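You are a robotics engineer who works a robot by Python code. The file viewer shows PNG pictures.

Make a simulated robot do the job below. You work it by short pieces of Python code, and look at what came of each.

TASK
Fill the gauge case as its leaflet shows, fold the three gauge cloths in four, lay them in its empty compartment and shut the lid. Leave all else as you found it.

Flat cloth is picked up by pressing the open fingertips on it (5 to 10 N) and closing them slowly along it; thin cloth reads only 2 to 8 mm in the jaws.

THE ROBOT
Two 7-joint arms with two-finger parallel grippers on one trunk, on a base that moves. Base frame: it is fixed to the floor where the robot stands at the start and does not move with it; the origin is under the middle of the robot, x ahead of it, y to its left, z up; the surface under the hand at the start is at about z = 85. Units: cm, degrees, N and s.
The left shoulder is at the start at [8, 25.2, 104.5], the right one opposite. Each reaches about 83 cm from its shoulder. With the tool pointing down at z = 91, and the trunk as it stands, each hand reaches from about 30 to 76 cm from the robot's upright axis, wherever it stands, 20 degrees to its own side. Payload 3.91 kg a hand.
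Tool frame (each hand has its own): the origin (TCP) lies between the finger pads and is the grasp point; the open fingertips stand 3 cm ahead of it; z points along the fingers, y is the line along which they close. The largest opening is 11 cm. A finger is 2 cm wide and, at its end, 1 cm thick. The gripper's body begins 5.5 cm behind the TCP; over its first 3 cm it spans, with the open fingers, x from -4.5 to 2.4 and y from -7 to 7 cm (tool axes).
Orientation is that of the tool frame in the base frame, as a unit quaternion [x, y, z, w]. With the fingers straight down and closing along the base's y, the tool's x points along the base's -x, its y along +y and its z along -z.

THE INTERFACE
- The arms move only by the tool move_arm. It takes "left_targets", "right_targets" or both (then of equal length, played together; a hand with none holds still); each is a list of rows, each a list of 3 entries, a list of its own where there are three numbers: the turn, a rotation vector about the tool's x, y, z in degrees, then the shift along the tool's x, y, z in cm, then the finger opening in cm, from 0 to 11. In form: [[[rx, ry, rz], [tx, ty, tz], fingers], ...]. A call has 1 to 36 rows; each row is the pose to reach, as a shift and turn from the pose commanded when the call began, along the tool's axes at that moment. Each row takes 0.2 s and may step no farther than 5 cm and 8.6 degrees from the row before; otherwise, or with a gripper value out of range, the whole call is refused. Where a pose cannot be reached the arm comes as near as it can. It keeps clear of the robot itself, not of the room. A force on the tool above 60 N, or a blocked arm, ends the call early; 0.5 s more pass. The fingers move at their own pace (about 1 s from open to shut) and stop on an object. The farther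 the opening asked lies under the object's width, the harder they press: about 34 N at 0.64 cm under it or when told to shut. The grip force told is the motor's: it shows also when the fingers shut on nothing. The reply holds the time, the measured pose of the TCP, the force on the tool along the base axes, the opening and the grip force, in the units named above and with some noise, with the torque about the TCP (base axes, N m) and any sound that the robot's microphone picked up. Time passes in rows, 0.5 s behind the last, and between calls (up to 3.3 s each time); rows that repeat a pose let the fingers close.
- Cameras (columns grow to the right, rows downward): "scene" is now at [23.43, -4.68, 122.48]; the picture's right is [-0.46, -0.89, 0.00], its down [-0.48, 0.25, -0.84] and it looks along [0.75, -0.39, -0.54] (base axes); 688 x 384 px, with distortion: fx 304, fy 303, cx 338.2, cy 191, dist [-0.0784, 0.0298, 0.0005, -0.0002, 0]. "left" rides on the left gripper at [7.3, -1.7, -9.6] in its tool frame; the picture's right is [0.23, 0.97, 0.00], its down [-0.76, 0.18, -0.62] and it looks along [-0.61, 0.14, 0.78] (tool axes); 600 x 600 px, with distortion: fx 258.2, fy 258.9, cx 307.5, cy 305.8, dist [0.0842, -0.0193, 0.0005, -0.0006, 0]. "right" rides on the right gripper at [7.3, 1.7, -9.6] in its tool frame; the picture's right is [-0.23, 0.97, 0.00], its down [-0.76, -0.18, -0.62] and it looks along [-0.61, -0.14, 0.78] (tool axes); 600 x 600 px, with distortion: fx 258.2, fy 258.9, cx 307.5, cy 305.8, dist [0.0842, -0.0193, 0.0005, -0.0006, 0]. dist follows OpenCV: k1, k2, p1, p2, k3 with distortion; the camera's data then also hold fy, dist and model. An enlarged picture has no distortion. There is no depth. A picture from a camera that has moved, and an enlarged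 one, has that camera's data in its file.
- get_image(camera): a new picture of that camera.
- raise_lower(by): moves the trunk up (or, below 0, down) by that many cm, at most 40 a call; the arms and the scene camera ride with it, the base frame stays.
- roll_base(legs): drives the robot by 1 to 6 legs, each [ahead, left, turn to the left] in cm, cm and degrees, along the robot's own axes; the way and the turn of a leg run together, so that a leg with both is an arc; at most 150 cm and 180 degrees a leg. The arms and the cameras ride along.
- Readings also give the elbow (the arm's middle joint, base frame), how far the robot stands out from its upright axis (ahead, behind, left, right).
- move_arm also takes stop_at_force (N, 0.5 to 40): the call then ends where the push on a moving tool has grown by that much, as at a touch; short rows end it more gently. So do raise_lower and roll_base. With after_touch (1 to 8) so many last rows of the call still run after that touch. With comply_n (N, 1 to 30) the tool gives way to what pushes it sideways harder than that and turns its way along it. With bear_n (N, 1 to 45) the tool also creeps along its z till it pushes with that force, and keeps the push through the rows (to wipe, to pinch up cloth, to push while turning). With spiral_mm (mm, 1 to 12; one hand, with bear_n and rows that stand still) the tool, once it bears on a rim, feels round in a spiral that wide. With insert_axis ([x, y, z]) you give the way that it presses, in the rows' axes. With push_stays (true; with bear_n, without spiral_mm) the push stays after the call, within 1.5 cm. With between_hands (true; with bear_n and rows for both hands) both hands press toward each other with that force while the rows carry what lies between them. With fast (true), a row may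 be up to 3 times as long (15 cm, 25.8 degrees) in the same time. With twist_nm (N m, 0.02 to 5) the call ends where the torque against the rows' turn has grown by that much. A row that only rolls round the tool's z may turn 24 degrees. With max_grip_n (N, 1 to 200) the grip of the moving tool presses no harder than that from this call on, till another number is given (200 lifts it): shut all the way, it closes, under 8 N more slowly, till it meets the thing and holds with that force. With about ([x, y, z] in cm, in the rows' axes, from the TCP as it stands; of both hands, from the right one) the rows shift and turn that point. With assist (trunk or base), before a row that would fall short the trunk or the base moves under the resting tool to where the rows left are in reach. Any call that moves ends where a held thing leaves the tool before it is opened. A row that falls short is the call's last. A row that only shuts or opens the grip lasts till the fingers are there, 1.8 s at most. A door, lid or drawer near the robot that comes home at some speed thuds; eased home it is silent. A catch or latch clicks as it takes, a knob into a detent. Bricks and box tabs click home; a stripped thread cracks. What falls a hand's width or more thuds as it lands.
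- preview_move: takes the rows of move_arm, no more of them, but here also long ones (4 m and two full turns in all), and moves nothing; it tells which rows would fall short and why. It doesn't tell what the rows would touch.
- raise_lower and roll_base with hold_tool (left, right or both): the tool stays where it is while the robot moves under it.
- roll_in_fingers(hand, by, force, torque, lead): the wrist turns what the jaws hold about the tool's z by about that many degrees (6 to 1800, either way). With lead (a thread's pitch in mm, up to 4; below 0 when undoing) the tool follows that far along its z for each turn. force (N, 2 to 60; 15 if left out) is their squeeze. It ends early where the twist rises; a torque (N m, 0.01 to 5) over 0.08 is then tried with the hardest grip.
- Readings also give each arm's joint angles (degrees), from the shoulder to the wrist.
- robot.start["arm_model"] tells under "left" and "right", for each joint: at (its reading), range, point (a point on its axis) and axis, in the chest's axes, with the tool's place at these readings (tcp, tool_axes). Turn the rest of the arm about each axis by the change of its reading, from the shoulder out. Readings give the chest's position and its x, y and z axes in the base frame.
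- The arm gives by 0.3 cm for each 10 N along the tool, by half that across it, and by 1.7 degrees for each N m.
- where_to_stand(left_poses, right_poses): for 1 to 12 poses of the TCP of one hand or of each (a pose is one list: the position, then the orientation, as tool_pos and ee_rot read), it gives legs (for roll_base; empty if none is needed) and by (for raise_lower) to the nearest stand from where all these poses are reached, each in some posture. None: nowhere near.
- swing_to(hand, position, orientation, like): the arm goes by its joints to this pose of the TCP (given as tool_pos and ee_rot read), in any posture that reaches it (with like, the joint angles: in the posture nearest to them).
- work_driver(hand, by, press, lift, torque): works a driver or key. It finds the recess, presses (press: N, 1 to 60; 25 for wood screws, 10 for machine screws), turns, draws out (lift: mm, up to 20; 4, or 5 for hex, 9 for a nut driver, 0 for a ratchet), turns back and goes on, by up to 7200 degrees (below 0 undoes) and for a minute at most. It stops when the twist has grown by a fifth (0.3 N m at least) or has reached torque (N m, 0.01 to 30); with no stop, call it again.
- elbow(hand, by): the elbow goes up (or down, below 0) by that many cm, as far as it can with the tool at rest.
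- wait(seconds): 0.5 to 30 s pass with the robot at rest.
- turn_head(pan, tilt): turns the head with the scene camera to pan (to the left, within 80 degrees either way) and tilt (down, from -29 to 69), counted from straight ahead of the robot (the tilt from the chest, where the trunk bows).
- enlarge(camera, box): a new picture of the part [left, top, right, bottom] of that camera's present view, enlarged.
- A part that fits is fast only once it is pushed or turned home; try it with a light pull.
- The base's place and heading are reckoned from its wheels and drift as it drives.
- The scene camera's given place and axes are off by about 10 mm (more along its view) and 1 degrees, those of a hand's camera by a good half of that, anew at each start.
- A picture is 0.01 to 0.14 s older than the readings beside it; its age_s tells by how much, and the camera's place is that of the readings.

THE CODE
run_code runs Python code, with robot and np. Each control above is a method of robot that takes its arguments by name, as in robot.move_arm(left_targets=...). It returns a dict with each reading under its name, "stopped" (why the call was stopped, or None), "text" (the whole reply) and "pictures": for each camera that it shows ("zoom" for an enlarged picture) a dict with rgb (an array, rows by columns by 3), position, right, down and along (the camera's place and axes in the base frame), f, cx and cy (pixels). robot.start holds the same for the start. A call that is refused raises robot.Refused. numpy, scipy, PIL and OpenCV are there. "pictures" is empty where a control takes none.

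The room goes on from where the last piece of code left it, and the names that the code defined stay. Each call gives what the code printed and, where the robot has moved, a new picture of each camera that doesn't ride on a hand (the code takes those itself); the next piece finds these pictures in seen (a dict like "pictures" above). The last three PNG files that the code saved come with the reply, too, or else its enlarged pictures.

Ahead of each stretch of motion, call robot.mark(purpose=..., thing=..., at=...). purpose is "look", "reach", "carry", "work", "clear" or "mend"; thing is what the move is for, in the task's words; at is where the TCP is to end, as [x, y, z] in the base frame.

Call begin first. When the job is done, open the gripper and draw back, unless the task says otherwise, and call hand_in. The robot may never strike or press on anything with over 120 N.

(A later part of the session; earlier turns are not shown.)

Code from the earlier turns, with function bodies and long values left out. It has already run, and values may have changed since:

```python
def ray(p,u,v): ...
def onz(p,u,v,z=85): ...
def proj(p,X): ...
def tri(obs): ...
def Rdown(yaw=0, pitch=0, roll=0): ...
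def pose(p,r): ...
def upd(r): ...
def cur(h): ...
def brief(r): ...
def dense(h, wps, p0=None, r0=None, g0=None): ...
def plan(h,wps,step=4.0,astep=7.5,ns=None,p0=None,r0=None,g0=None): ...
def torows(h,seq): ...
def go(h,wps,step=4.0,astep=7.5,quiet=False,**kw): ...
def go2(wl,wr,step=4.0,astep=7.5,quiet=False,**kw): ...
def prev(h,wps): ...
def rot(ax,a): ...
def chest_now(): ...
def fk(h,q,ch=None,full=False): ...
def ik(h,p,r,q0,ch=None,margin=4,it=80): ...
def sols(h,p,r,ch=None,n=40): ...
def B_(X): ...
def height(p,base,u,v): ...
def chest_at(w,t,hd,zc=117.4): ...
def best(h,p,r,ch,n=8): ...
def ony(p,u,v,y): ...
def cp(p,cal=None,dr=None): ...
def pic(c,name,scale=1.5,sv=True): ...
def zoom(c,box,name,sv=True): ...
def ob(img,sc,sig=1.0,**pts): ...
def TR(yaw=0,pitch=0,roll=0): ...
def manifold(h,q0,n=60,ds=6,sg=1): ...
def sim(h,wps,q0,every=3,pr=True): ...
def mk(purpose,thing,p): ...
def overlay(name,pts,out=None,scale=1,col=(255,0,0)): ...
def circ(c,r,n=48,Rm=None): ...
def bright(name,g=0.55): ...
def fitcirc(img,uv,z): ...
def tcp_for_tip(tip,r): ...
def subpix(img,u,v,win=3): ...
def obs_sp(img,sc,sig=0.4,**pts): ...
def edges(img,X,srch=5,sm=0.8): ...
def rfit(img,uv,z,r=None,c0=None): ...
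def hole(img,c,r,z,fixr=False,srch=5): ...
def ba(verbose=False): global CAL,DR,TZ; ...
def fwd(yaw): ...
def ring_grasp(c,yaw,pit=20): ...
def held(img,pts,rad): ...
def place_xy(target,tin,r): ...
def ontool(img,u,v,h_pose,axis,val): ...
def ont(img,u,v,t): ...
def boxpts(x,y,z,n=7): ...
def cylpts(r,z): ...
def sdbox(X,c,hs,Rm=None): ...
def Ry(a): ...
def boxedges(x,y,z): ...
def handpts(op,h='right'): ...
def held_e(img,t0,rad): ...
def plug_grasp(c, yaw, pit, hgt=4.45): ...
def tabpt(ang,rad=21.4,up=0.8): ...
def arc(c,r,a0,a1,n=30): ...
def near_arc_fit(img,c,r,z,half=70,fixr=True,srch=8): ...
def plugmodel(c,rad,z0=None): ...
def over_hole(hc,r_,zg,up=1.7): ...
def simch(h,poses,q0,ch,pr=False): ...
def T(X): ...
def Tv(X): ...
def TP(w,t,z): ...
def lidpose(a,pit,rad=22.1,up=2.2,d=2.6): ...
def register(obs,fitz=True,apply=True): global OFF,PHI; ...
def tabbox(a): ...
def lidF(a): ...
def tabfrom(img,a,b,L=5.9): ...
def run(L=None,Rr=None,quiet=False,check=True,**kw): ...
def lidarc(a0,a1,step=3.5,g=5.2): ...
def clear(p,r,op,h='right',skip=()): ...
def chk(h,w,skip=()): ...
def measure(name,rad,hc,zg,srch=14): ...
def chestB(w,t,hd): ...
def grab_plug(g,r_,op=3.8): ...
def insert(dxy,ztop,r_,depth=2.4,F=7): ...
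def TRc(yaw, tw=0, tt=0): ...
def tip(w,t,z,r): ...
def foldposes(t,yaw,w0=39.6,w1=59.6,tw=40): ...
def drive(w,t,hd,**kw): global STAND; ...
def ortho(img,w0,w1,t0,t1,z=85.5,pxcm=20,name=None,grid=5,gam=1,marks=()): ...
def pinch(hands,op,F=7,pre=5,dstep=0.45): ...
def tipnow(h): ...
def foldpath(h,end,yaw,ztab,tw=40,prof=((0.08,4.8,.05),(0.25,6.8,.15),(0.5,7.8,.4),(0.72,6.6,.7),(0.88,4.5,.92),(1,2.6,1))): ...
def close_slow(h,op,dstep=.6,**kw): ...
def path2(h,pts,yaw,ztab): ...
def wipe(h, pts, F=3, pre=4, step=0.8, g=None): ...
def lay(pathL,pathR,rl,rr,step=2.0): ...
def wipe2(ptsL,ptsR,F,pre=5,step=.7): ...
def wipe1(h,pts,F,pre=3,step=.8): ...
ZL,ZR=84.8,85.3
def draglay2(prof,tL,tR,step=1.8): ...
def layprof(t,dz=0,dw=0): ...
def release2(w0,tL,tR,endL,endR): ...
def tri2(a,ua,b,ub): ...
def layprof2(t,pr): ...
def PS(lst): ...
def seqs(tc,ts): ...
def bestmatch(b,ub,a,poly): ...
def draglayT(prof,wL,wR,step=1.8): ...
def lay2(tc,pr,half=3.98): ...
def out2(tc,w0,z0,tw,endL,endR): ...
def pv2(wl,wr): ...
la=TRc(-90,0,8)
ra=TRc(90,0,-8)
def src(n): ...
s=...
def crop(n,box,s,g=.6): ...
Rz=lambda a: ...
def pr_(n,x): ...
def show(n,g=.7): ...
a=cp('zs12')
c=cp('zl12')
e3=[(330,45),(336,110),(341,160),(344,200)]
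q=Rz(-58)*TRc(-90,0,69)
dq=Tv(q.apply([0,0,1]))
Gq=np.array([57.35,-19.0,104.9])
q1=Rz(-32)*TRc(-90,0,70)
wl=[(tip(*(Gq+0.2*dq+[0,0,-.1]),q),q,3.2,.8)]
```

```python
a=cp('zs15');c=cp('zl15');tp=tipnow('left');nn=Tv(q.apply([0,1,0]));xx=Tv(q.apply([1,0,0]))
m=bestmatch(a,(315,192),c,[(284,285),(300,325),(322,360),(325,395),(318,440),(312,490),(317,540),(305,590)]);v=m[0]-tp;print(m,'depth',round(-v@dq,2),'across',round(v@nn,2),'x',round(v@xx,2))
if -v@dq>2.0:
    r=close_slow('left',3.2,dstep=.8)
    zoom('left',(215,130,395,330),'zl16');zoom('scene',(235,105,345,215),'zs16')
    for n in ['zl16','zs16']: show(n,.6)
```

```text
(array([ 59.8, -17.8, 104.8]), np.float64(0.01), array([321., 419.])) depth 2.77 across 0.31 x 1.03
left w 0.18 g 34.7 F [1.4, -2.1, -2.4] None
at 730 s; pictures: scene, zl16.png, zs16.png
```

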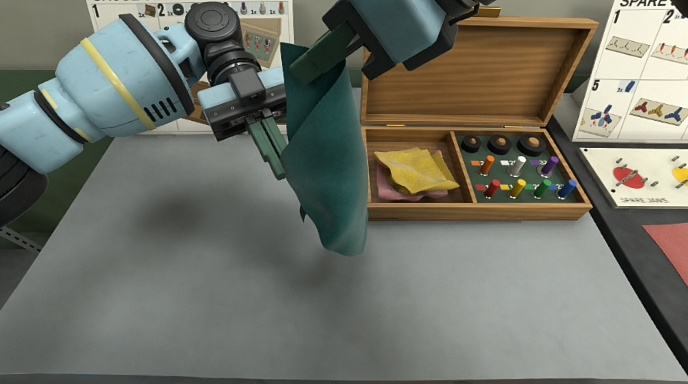

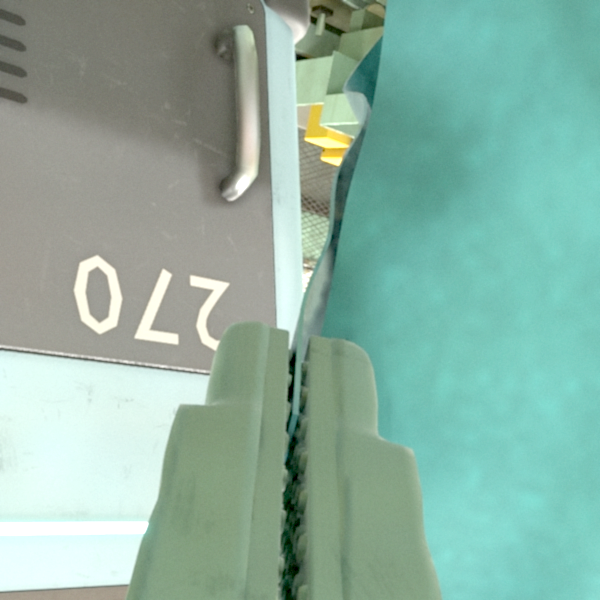

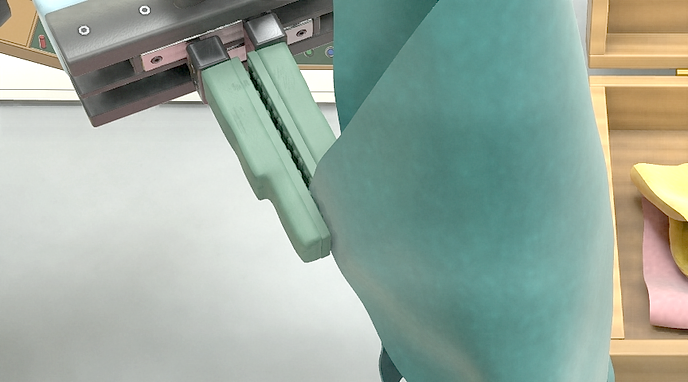

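```python
K=[((56.5,-15.5,105.5),Rz(-38)*TRc(-90,0,52),(56,-23.5,117),Rz(15)*TRc(180,-36)),
   ((53,-10.5,108),Rz(-14)*TRc(-90,2,27),(52.5,-25.5,114.5),Rz(-40)*TRc(180,-28)),
   ((48.3,-6.3,110.2),TRc(-90,6,0),(48.5,-26.1,111.3),TRc(90,6,20))]
wl=[(tip(*pl,a),a,0,2.2) for pl,a,pr,b in K];wr=[(tip(*pr,b),b,0,2.2) for pl,a,pr,b in K]
print(pv2(wl,wr))
mk('mend','teal gauge cloth',wr[-1][0])
r=go2(wl,wr,quiet=True);print(r['left_gripper_width'],r['right_gripper_width'],tipnow('left'),tipnow('right'))
zoom('scene',[60,150,400,384],'zs17');bright('zs17',.65);pic('left','l17');bright('l17',.7);pic('right','r17');bright('r17',.7)
```

```text
every row is in reach
0.18 0.18 [ 48.33  -6.25 110.2 ] [ 48.56 -26.05 111.26]
at 737 s; pictures: scene, zs17.png, l17.png, r17.png
```

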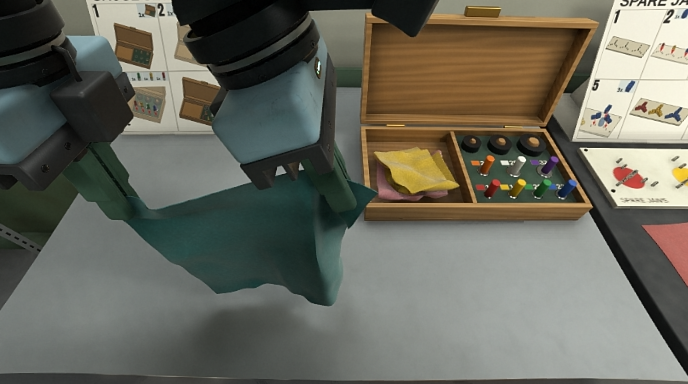

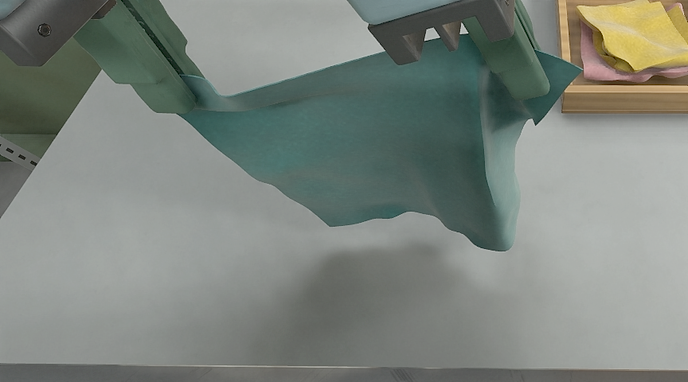

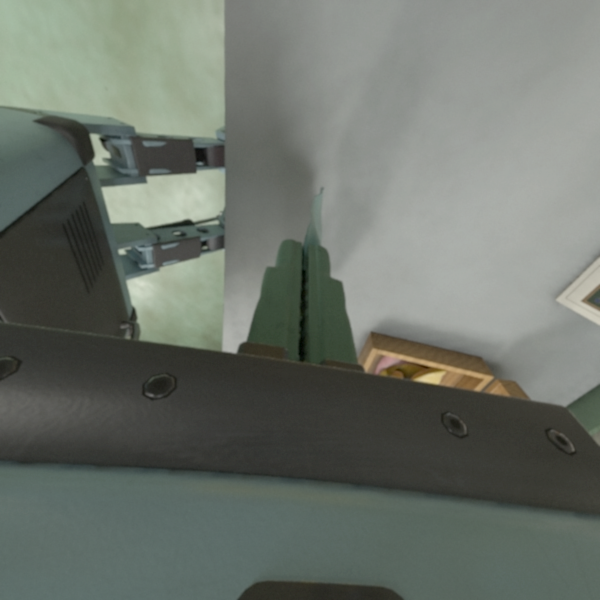

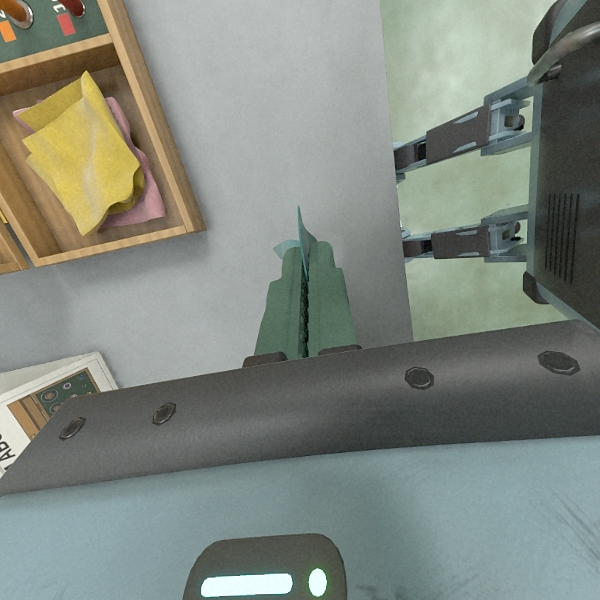

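```python
a=TRc(-90,6,12);b=TRc(90,6,38)
wl=[(tip(46,-5.6,110.3,a),a,0,1.0)];wr=[(tip(46,-26.1,111.0,b),b,0,1.0)]
print(pv2(wl,wr))
prof=[(44.8,108,8),(48.5,104,8),(56,97.5,8),(64,91.3,6),(70.5,88,4)]
wl2=[(tip(w_-.5*(i/4),-5.6,z-.7,TRc(-90,tw,12)),TRc(-90,tw,12),0,2.0) for i,(w_,z,tw) in enumerate(prof)]
wr2=[(tip(w_,-26.1,z,TRc(90,tw,38)),TRc(90,tw,38),0,2.0) for i,(w_,z,tw) in enumerate(prof)]
print(pv2(wl+wl2,wr+wr2))
```

```text
every row is in reach
right hand would fall short: row 20, 21, 22, 23 (row 20: the arm would meet the robot's body; short by 0.9 cm and 0.0 degrees; no clear posture reaches the last pose from here; it does with the base 10.0 cm ahead and 0.0 to the left; it does with the tool turned by [8.0, -11.0, 6.0] degrees about the base axes; with assist the robot looks for a place from which the rows are in reach)
at 737 s; pictures: scene
```

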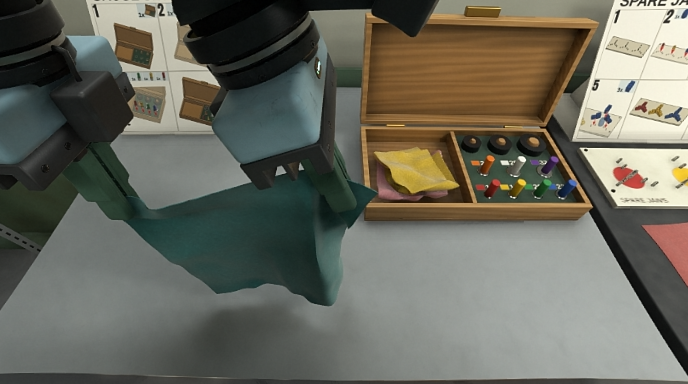

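```python
mk('mend','teal gauge cloth',wr[-1][0])
r=go2(wl,wr,quiet=True);print(r['left_gripper_width'],r['right_gripper_width'],tipnow('left'),tipnow('right'),r['left_contact_force'],r['right_contact_force'])
zoom('scene',[60,150,400,384],'zs18');bright('zs18',.65);zoom('left',(205,110,405,310),'zl18');bright('zl18',.6);zoom('right',(205,150,405,350),'zr18');bright('zr18',.6)
```

```text
0.18 0.18 [ 45.95  -5.62 110.29] [ 46.02 -26.14 111.03] [-0.3, 0.0, -0.2] [0.0, 0.2, 0.3]
at 741 s; pictures: scene, zs18.png, zl18.png, zr18.png
```

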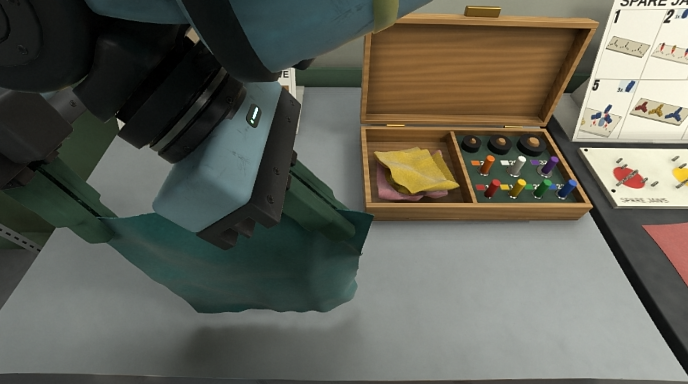

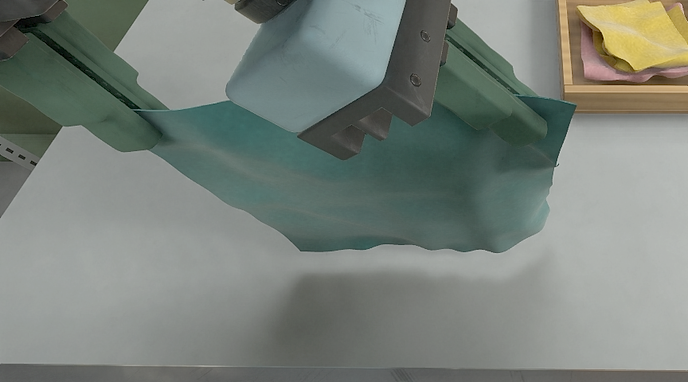

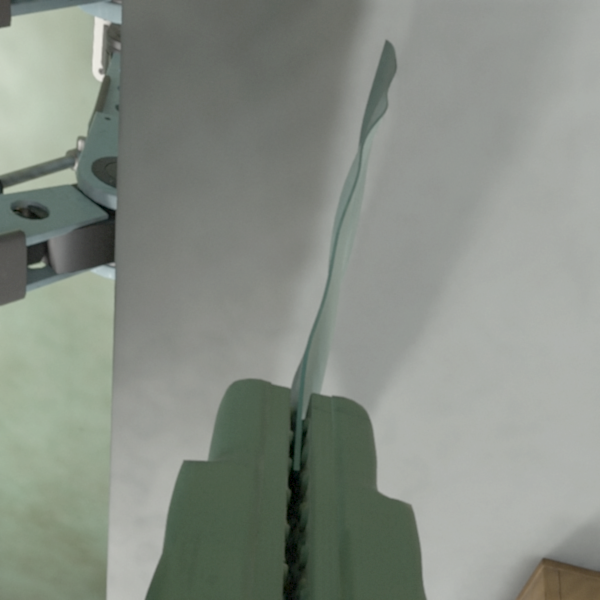

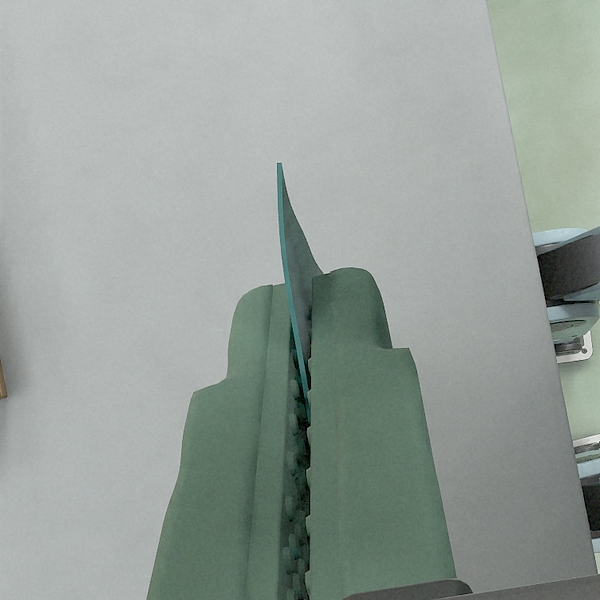

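```python
prof=[(44,107.8,8,38),(46.5,106,8,38),(51,102.8,8,38),(57,97.6,7,36),(64.3,91.4,3,28),(71,87.6,-2,20)]
wl=[(tip(w_-.6*(i/5),-5.3,z-.7,TRc(-90,tw,12-8*i/5)),TRc(-90,tw,12-8*i/5),0,2.0) for i,(w_,z,tw,tt) in enumerate(prof)]
wr=[(tip(w_,-25.8+.2*(i/5),z,TRc(90,tw,tt)),TRc(90,tw,tt),0,2.0) for i,(w_,z,tw,tt) in enumerate(prof)]
s=pv2(wl,wr);print(s);assert s.startswith('every')
mk('mend','teal gauge cloth',wr[-1][0])
r=go2(wl,wr,quiet=True);print(r['left_gripper_width'],r['right_gripper_width'],tipnow('left'),tipnow('right'))
zoom('scene',[185,150,405,350],'zs19');bright('zs19',.75);pic('left','l19');bright('l19',.7);pic('right','r19');bright('r19',.7)
```

```text
right hand would fall short: row 1, 2, 3, 4 (row 1: the arm would meet the robot's body; short by 1.9 cm and 1.0 degrees; another posture of the arm reaches the last pose; with assist the robot looks for a place from which the rows are in reach)
Traceback (most recent call last):
  File "code317", line 4, in <module>
    s=pv2(wl,wr);print(s);assert s.startswith('every')
                                 ~~~~~~~~~~~~^^^^^^^^^
AssertionError
at 741 s; pictures: scene
```

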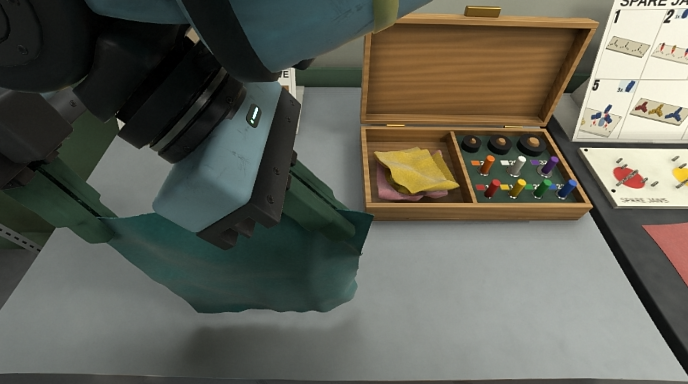

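```python
prof=[(46.3,107.8,8,37),(48.5,106,8,37),(52.7,102.8,8,36),(58.5,97.6,7,33),(65.5,91.4,3,26),(72,87.6,-2,19)]
wl=[(tip(w_-.6*(i/5),-5.4,z-.7,TRc(-90,tw,12-8*i/5)),TRc(-90,tw,12-8*i/5),0,2.0) for i,(w_,z,tw,tt) in enumerate(prof)]
wr=[(tip(w_,-25.9+.2*(i/5),z,TRc(90,tw,tt)),TRc(90,tw,tt),0,2.0) for i,(w_,z,tw,tt) in enumerate(prof)]
s=pv2(wl,wr);print(s);assert s.startswith('every')
mk('mend','teal gauge cloth',wr[-1][0])
r=go2(wl,wr,quiet=True);print(r['left_gripper_width'],r['right_gripper_width'],tipnow('left'),tipnow('right'))
zoom('scene',[185,150,405,350],'zs19');bright('zs19',.75);pic('left','l19');bright('l19',.7);pic('right','r19');bright('r19',.7)
```

```text
every row is in reach
0.18 0.18 [71.38 -5.41 86.81] [ 71.86 -25.61  87.45]
at 745 s; pictures: scene, zs19.png, l19.png, r19.png
```

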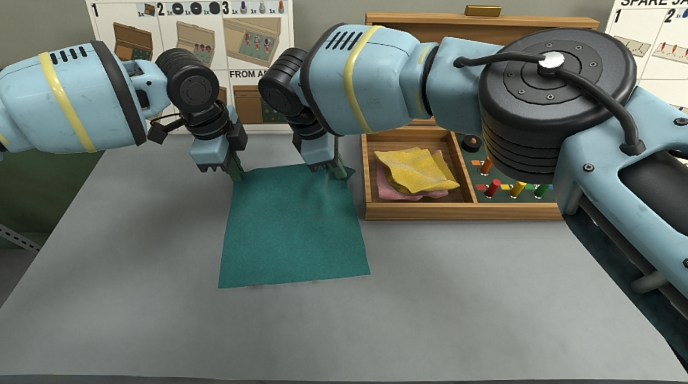

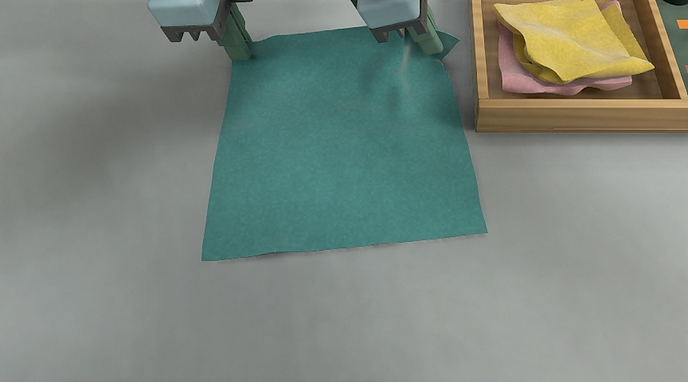

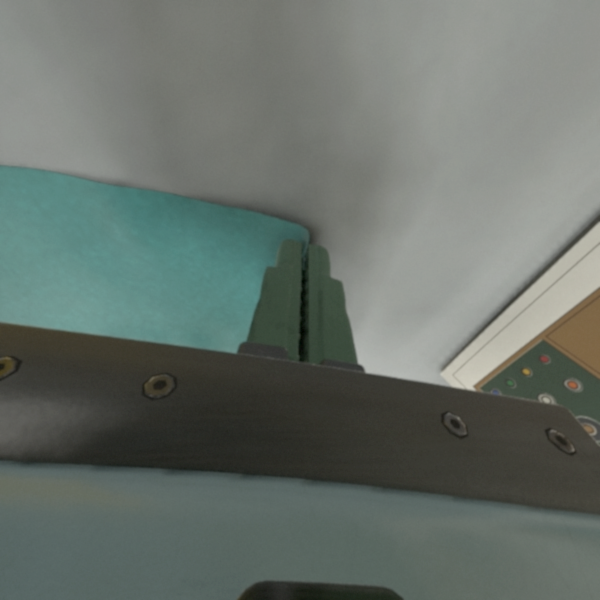

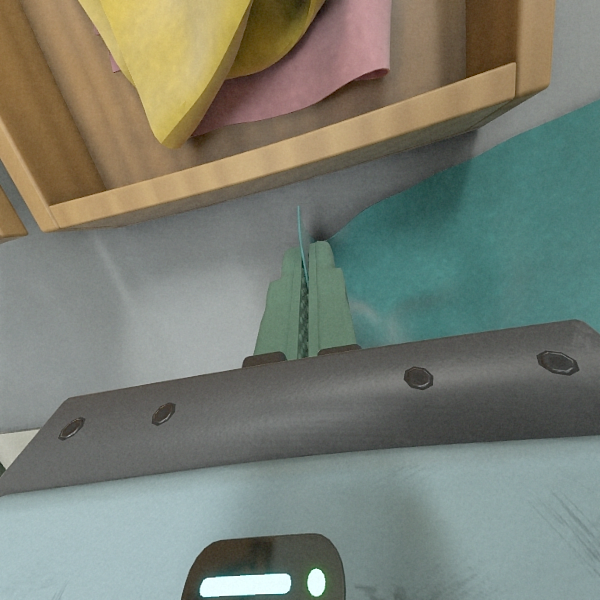

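```python
a=cp('zs19');NL=T(onz(a,202,261,85.6));NR=T(onz(a,487,233,85.6));print(NL,NR,np.linalg.norm(NL-NR))
e=(NL-NR)[:2];e/=np.linalg.norm(e);f=np.array([e[1],-e[0]]);ang=np.degrees(np.arctan2(f[1],f[0]));print(f,ang)
M=(NL+NR)[:2]/2;pn=M+2.3*f;pf=M+22*f;print(pn,pf)
lf=TR(-180+ang);rn=TR(ang)
a=TRc(-90,-2,3);b=TRc(90,-2,16)
wl=[(tip(71.6,-5.4,ZL+2.1,a),a,2.4,.3),(tip(71.8,-5.4,ZL+6,a),a,2.6,2),(tip(pf[0],pf[1]+1,ZL+6.5,lf),lf,4,3),(tip(*pf,ZL+3.5,lf),lf,4,2)]
wr=[(tip(72.1,-25.6,ZR+2.2,b),b,2.0,.3),(tip(72.1,-25.0,ZR+7,TRc(90,0,10)),TRc(90,0,10),2.2,2),(tip(pn[0]+1,pn[1]-2,ZR+7,rn),rn,4,3),(tip(*pn,ZR+3.5,rn),rn,4,2)]
print(pv2(wl,wr))
```

```text
[49.72 -6.08 85.43] [ 52.63 -30.34  85.43] 24.440714715286838
[0.99 0.12] 6.837474558582608
[ 53.46 -17.94] [ 73.02 -15.59]
every row is in reach
at 745 s; pictures: scene
```

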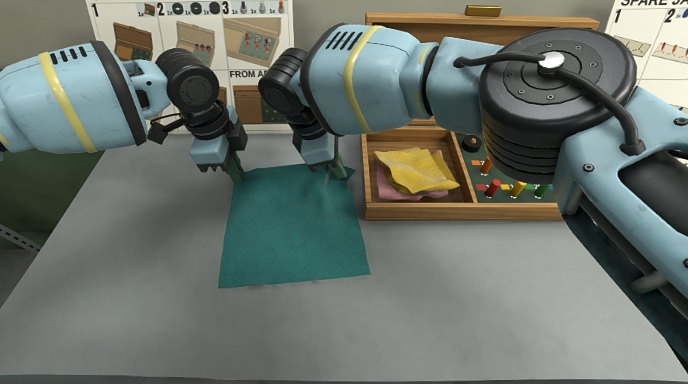

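```python
mk('mend','teal gauge cloth',wr[-1][0])
r=go2(wl,wr,quiet=True)
pic('left','l20',sv=False);pic('right','r20',sv=False)
ortho('l20',60,80,-32,2,z=85.1,pxcm=28,gam=.8,grid=2,marks=[tipnow('left')])
ortho('r20',44,64,-34,0,z=85.5,pxcm=28,gam=.8,grid=2,marks=[tipnow('right')])
print(tipnow('left'),tipnow('right'))
```

```text
[ 73.04 -15.54  88.33] [ 53.5  -17.89  88.81]
at 750 s; pictures: scene, o_l20.png, o_r20.png
```

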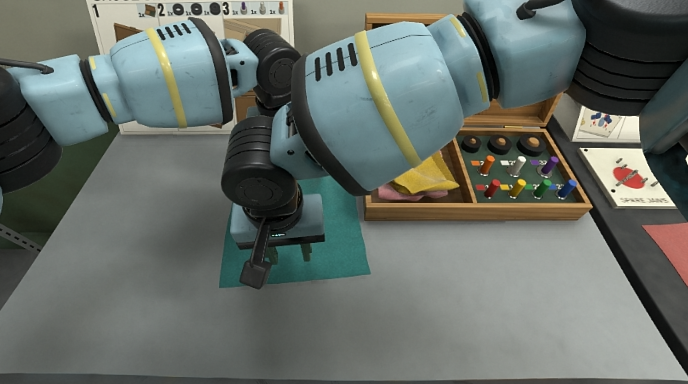

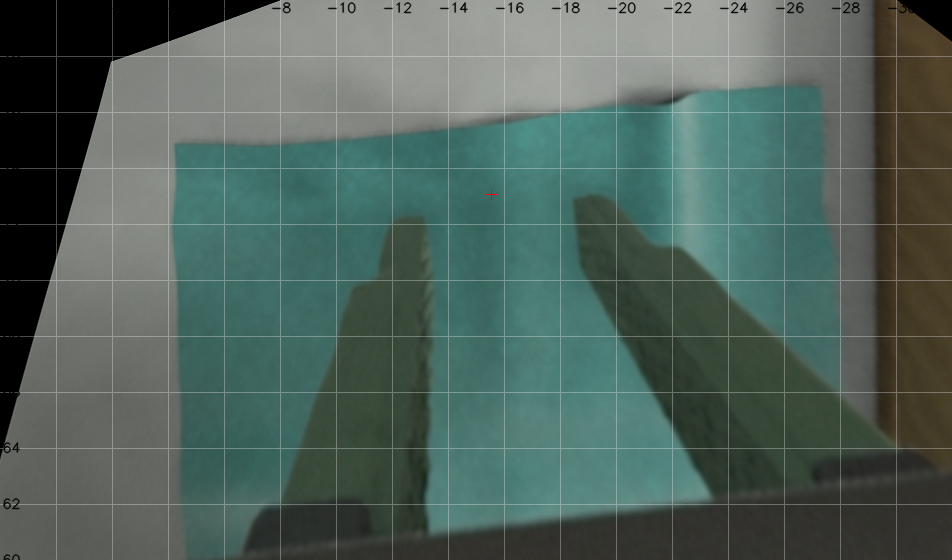

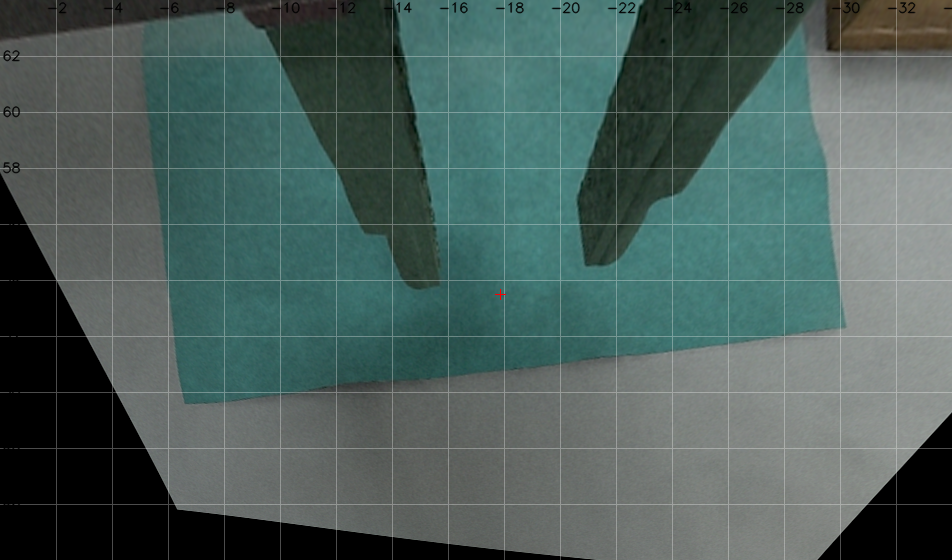

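```python
r=go2([(tip(73.65,-16.15,ZL+1.0,lf),lf,4.0,1.3)],[(tip(53.0,-18.15,ZR+.7,rn),rn,4.0,1.3)],quiet=True)
r=pinch(['left','right'],4.0,F=7)
l180=TR(-180);r0=TR(0)
if min(r['left_gripper_width'],r['right_gripper_width'])>0.12 and max(r['left_gripper_width'],r['right_gripper_width'])<0.4:
    mk('mend','teal gauge cloth',tip(47.5,-12,ZR+14.5,r0))
    wl=[(tip(73.45,-16.1,ZL+3,lf),lf,0,1.5),(tip(71.3,-14.8,ZL+9.5,lf),lf,0,2),(tip(68.2,-12,ZL+14,l180),l180,0,2)]
    wr=[(tip(52.85,-18.05,ZR+3,rn),rn,0,1.5),(tip(50.7,-16.3,ZR+9.5,rn),rn,0,2),(tip(47.5,-12,ZR+14,r0),r0,0,2)]
    r=go2(wl,wr,quiet=True);print(r['left_gripper_width'],r['right_gripper_width'])
zoom('left',[215,110,415,310],'zl21');bright('zl21',.7);zoom('right',[205,110,405,310],'zr21');bright('zr21',.7)
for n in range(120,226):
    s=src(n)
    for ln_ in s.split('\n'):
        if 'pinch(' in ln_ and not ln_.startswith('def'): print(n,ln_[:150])
```

```text
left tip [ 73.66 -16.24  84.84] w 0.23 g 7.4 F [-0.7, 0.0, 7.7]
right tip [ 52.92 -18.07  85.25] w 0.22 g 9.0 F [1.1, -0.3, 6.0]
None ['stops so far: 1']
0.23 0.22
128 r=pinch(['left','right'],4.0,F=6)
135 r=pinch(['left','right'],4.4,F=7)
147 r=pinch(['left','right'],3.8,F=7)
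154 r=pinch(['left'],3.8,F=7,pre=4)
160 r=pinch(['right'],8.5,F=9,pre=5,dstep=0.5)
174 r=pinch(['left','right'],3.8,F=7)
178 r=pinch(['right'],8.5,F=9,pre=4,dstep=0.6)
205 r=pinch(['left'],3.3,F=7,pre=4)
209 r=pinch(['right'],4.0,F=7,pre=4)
at 764 s; pictures: scene, zl21.png, zr21.png
```

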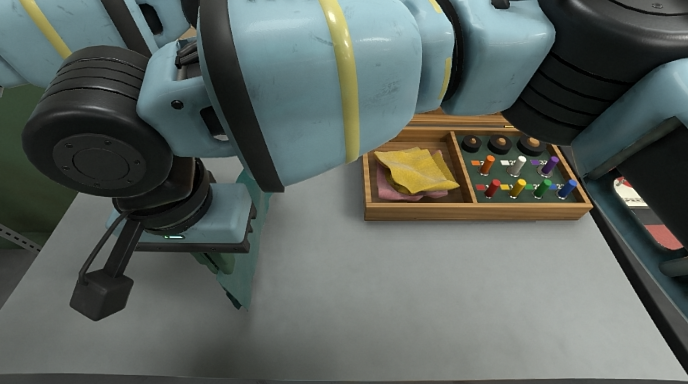

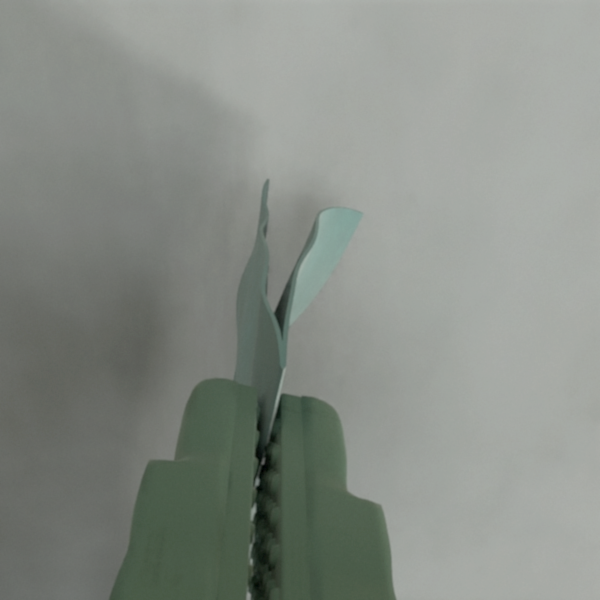

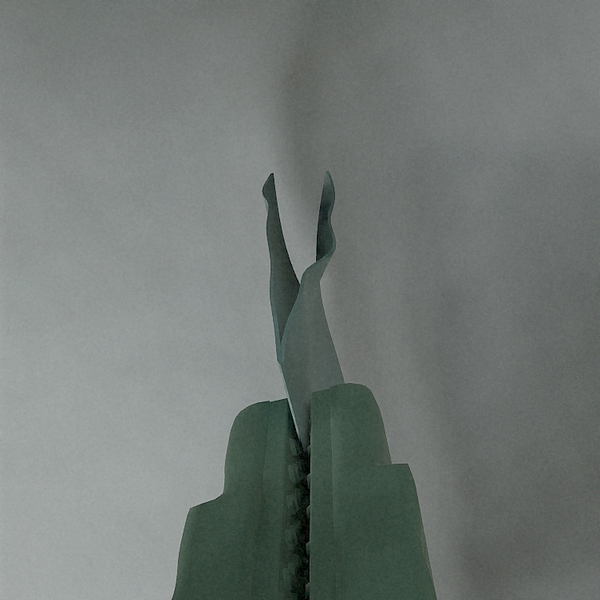

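```python
prof=[(-20.5,13.2,0,2.6),(-21.2,11.2,0,1.6),(-19.3,10.2,0,1.6),(-16.9,8.9,2,1.6),(-13.8,6.3,5,1.6),(-10.5,3.2,8,1.6),(-7.4,1.4,10,1.6)]
wl=[(tip(68.2,t_,ZL+z,TRc(-180,0,tt)),TRc(-180,0,tt),0,s) for t_,z,tt,s in prof];wr=[(tip(47.5,t_,ZR+z,TRc(0,0,tt)),TRc(0,0,tt),0,s) for t_,z,tt,s in prof]
a=TRc(-180,0,9);a2=TRc(-180,0,5);b=TRc(0,0,9);b2=TRc(0,0,5)
wl2=[(tip(68.2,-7.1,ZL+1.4,a),a,1.2,.3),(tip(68.2,-6.6,ZL+1.6,a2),a2,2.3,.4),(tip(68.2,-6.4,ZL+5.5,l180),l180,2.6,2),(tip(59,-4,ZL+8,TRc(-100,0,8)),TRc(-100,0,8),6.5,3)]
wr2=[(tip(47.5,-7.1,ZR+1.4,b),b,1.2,.3),(tip(47.5,-6.6,ZR+1.6,b2),b2,2.3,.4),(tip(47.5,-6.6,ZR+5.5,r0),r0,2.6,2),(tip(56,-21,ZR+8,TRc(80,0,-8)),TRc(80,0,-8),6.5,3)]
s=pv2(wl+wl2,wr+wr2);print(s)
```

```text
right hand would fall short: row 17, 18, 19, 20, 21, 22, 23 (row 17: the arm would meet the robot's body; short by 1.2 cm and 1.0 degrees; another posture of the arm reaches the last pose; with assist the robot looks for a place from which the rows are in reach)
at 764 s; pictures: scene
```

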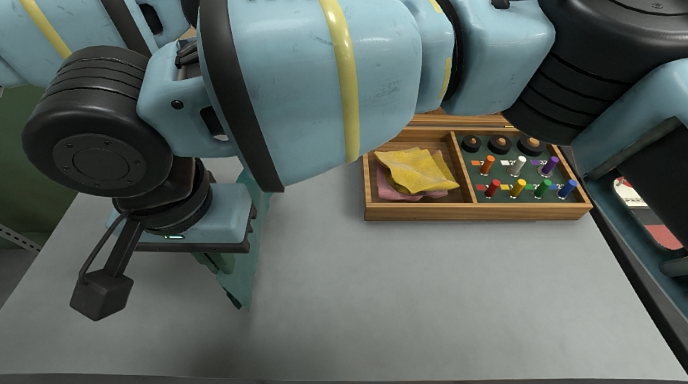

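```python
def mkpath(sh,ttmax):
    k=ttmax/10
    wl=[(tip(68.2,t_+sh,ZL+z,TRc(-180,0,tt)),TRc(-180,0,tt),0,s) for t_,z,tt,s in prof];wr=[(tip(47.5,t_+sh,ZR+z,TRc(0,0,tt*k)),TRc(0,0,tt*k),0,s) for t_,z,tt,s in prof]
    a=TRc(-180,0,9);a2=TRc(-180,0,5);b=TRc(0,0,9*k);b2=TRc(0,0,5*k)
    wl2=[(tip(68.2,-7.1+sh,ZL+1.4,a),a,1.2,.3),(tip(68.2,-6.6+sh,ZL+1.6,a2),a2,2.3,.4),(tip(68.2,-6.4+sh,ZL+5.5,l180),l180,2.6,2),(tip(59,-4+sh,ZL+8,TRc(-100,0,8)),TRc(-100,0,8),6.5,3)]
    wr2=[(tip(47.5,-7.1+sh,ZR+1.4,b),b,1.2,.3),(tip(47.5,-6.6+sh,ZR+1.6,b2),b2,2.3,.4),(tip(47.5,-6.8+sh,ZR+5.5,r0),r0,2.6,2),(tip(56,-21+sh,ZR+8,TRc(80,0,-8)),TRc(80,0,-8),6.5,3)]
    return wl,wr,wl2,wr2
for sh,tm in [(-3,8),(-3,4),(-4,8),(-4,4)]:
    wl,wr,wl2,wr2=mkpath(sh,tm);print(sh,tm,pv2(wl+wl2,wr+wr2)[:150])
```

```text
-3 8 every row is in reach
-3 4 every row is in reach
-4 8 every row is in reach
-4 4 every row is in reach
at 764 s; pictures: scene
```

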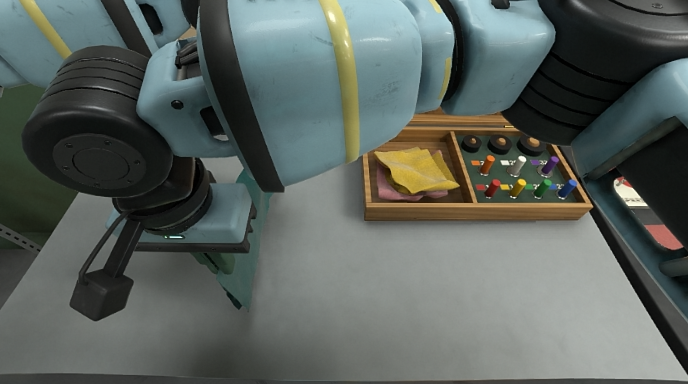

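```python
wl,wr,wl2,wr2=mkpath(-3,7)
mk('work','teal gauge cloth',wr[-1][0])
r=go2(wl,wr,quiet=True);print(r['left_gripper_width'],r['right_gripper_width'])
mk('clear','teal gauge cloth',wr2[-1][0])
r=go2(wl2,wr2,quiet=True)
zoom('scene',[225,170,405,345],'zs22');bright('zs22',.75);ortho('zs22',42,74,-30,-2,z=85.55,pxcm=30,gam=.8,grid=2)
```

```text
0.23 0.22
at 773 s; pictures: scene, zs22.png, o_zs22.png
```

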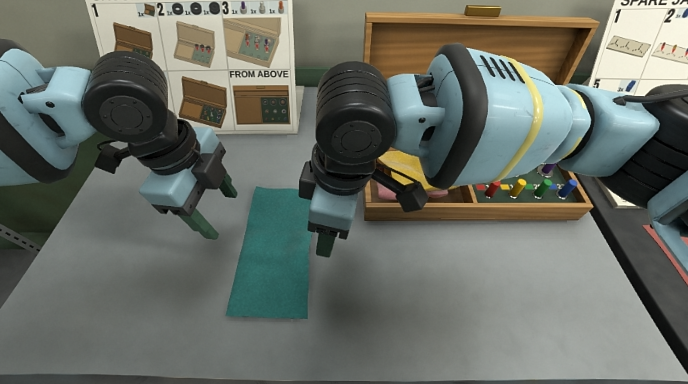

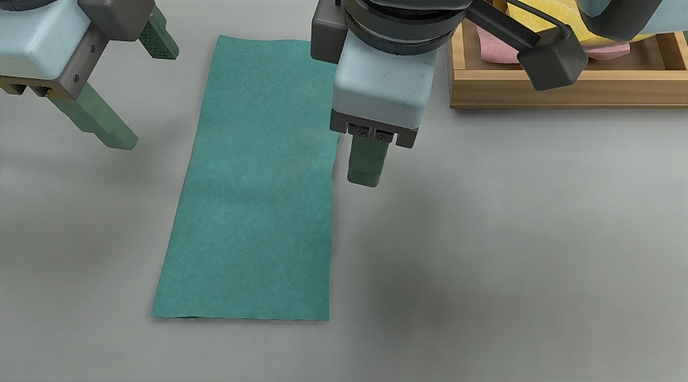

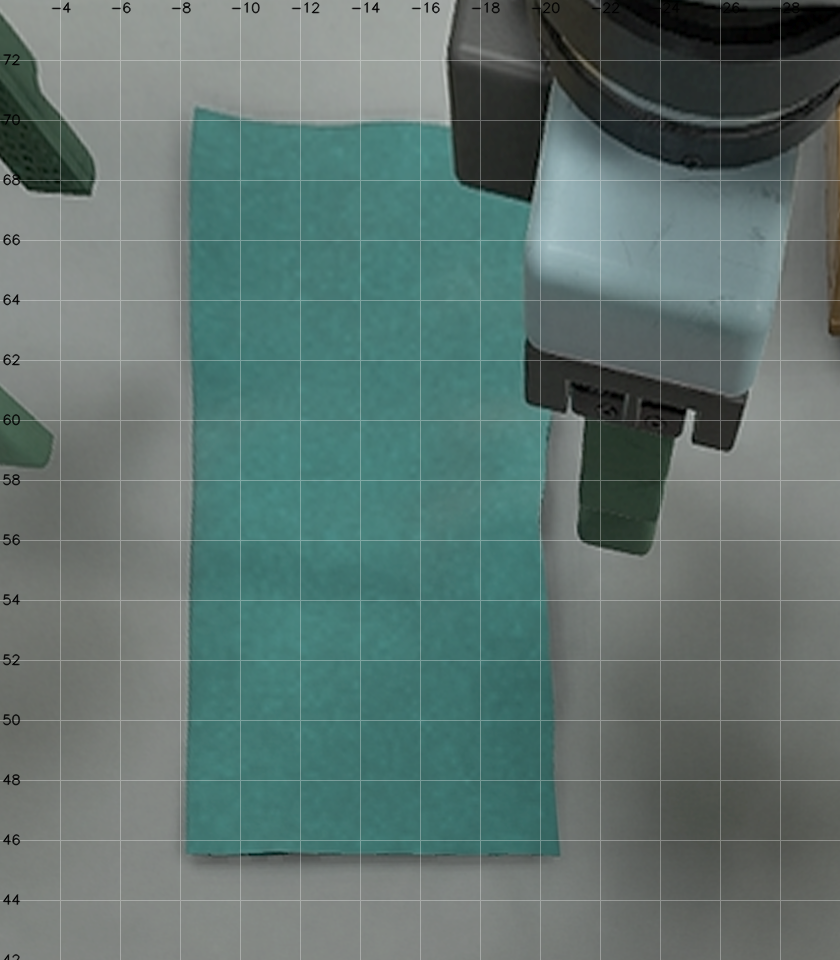

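```python
pic('right','r23',sv=False);pic('left','l23',sv=False)
ortho('r23',42,74,-28,-8,z=85.55,pxcm=30,gam=.7,grid=2)
ortho('l23',42,74,-22,-2,z=85.15,pxcm=30,gam=.7,grid=2)
zoom('right',(200,170,420,390),'zr23');show('zr23')
```

```text
at 773 s; pictures: o_r23.png, o_l23.png, zr23.png
```

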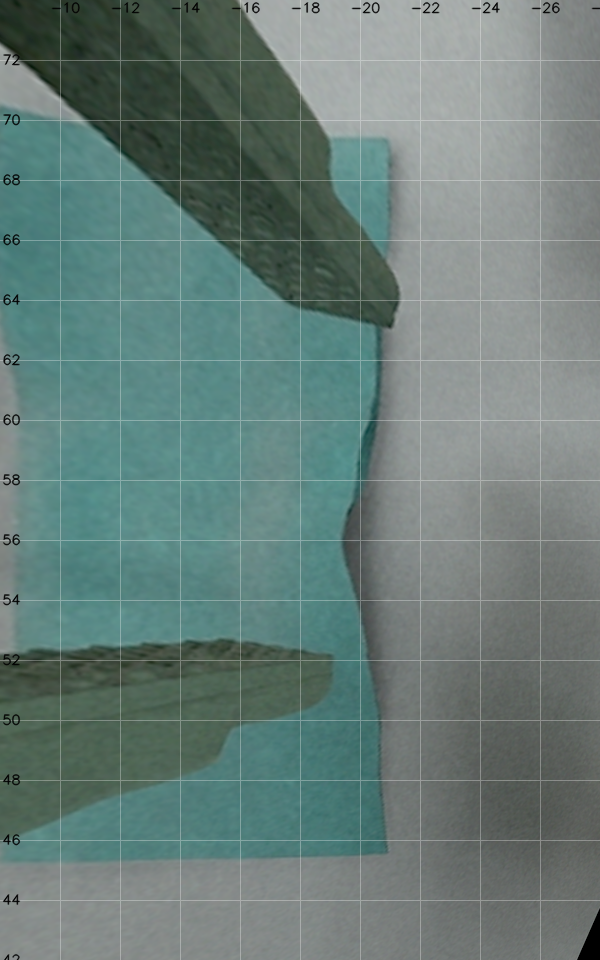

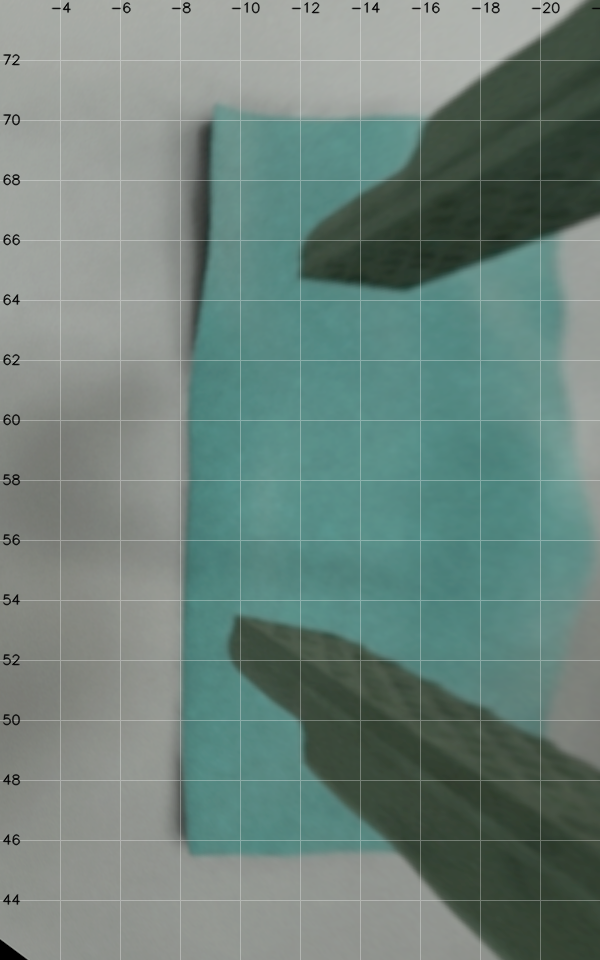

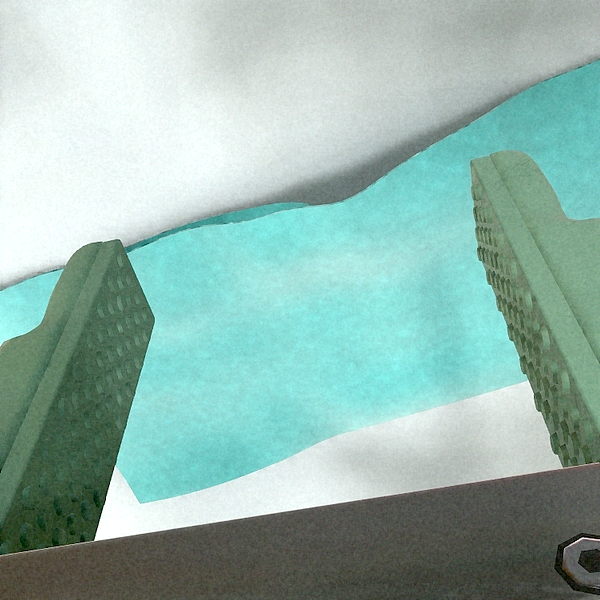

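```python
OP=7.5
wl=[(tip(57.9,-9.3,ZL+4,la),la,OP,3),(tip(57.8,-10.25,ZL+1.0,la),la,OP,1.4)]
wr=[(tip(57.3,-19.6,ZR+4,ra),ra,OP,3),(tip(57.5,-18.55,ZR+1.0,ra),ra,OP,1.4)]
s=pv2(wl,wr);print(s);assert s.startswith('every')
mk('reach','teal gauge cloth',wr[-1][0])
r=go2(wl,wr,quiet=True)
mk('work','teal gauge cloth',tip(57.5,-18.55,ZR,ra))
r=pinch(['left','right'],OP,F=9,pre=5,dstep=.5)
zoom('left',(215,160,395,340),'zl24');zoom('right',(215,160,395,340),'zr24');zoom('scene',(220,190,350,320),'zs24')
for n in ['zl24','zr24','zs24']: bright(n,.6)
```

```text
every row is in reach
left tip [ 57.87 -10.5   84.95] w 0.41 g 11.1 F [-1.0, -0.1, 8.7]
right tip [ 57.42 -18.31  85.57] w 0.49 g 5.6 F [1.7, 0.3, 7.4]
None ['stops so far: 1']
at 784 s; pictures: scene, zl24.png, zr24.png, zs24.png
```

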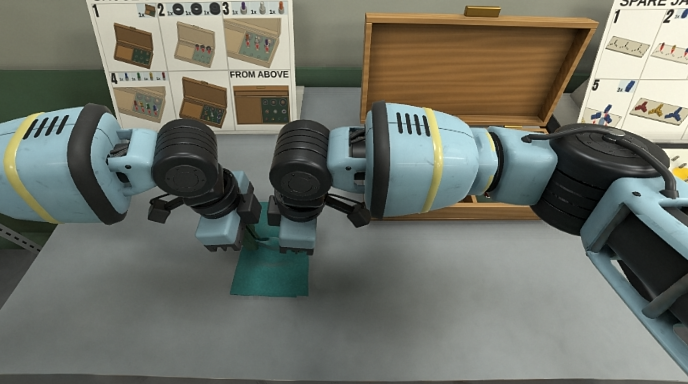

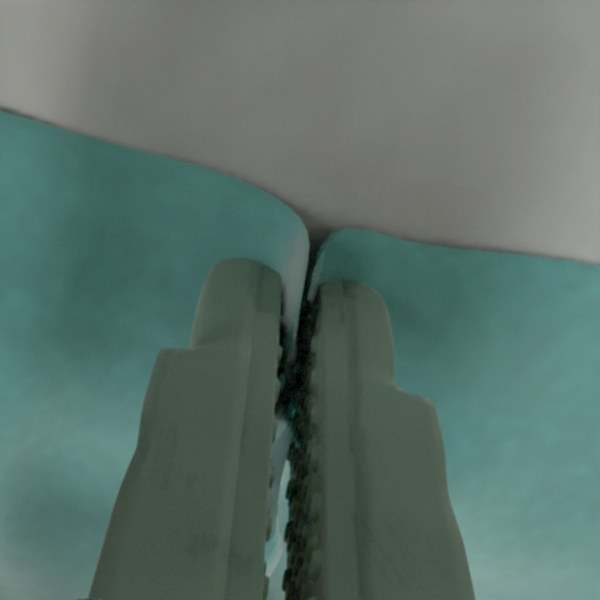

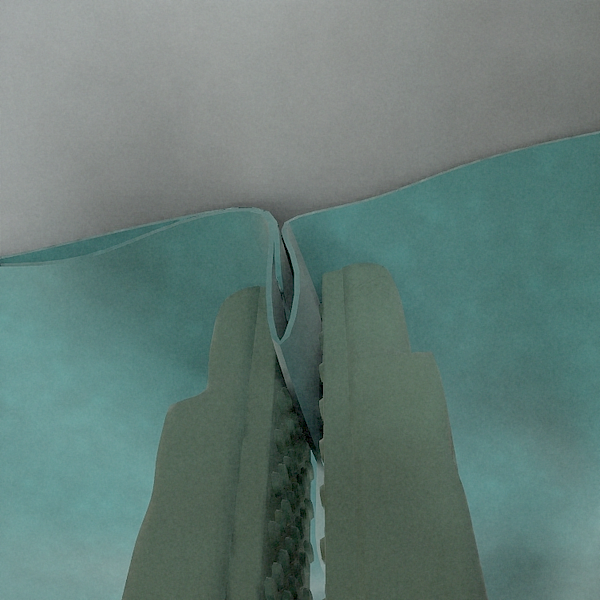

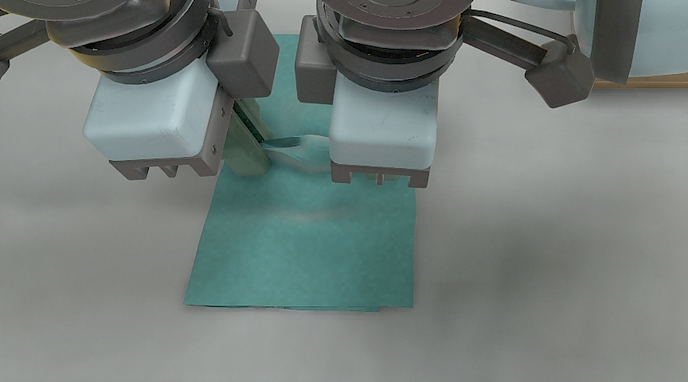

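```python
la2=TRc(-90,-6,8); ra2=TRc(90,-6,-8)
wl=[(tip(57.8,-10.45,ZL+.8,la),la,0,.4),(tip(57.75,-10.42,ZL+4,la),la,0,1.2),(tip(57.75,-10.42,ZL+10.5,la),la,0,1.8),(tip(60,-15.4,ZL+16.5,la2),la2,0,2.2)]
wr=[(tip(57.5,-18.35,ZR+.8,ra),ra,0,.4),(tip(57.55,-18.38,ZR+4,ra),ra,0,1.2),(tip(57.6,-18.38,ZR+10.5,ra),ra,0,1.8),(tip(59.9,-23.36,ZR+16.5,ra2),ra2,0,2.2)]
s=pv2(wl,wr);print(s);assert s.startswith('every')
mk('carry','teal gauge cloth',wl[-1][0])
r=go2(wl,wr,quiet=True);print(r['left_gripper_width'],r['right_gripper_width'],r['left_grip_force'],r['right_grip_force'])
zoom('left',(185,90,425,330),'zl25');zoom('right',(205,110,405,310),'zr25');zoom('scene',(270,140,410,255),'zs25')
for n in ['zl25','zr25','zs25']: bright(n,.6)
```

```text
every row is in reach
0.38 0.43 10.1 4.1
at 790 s; pictures: scene, zl25.png, zr25.png, zs25.png
```

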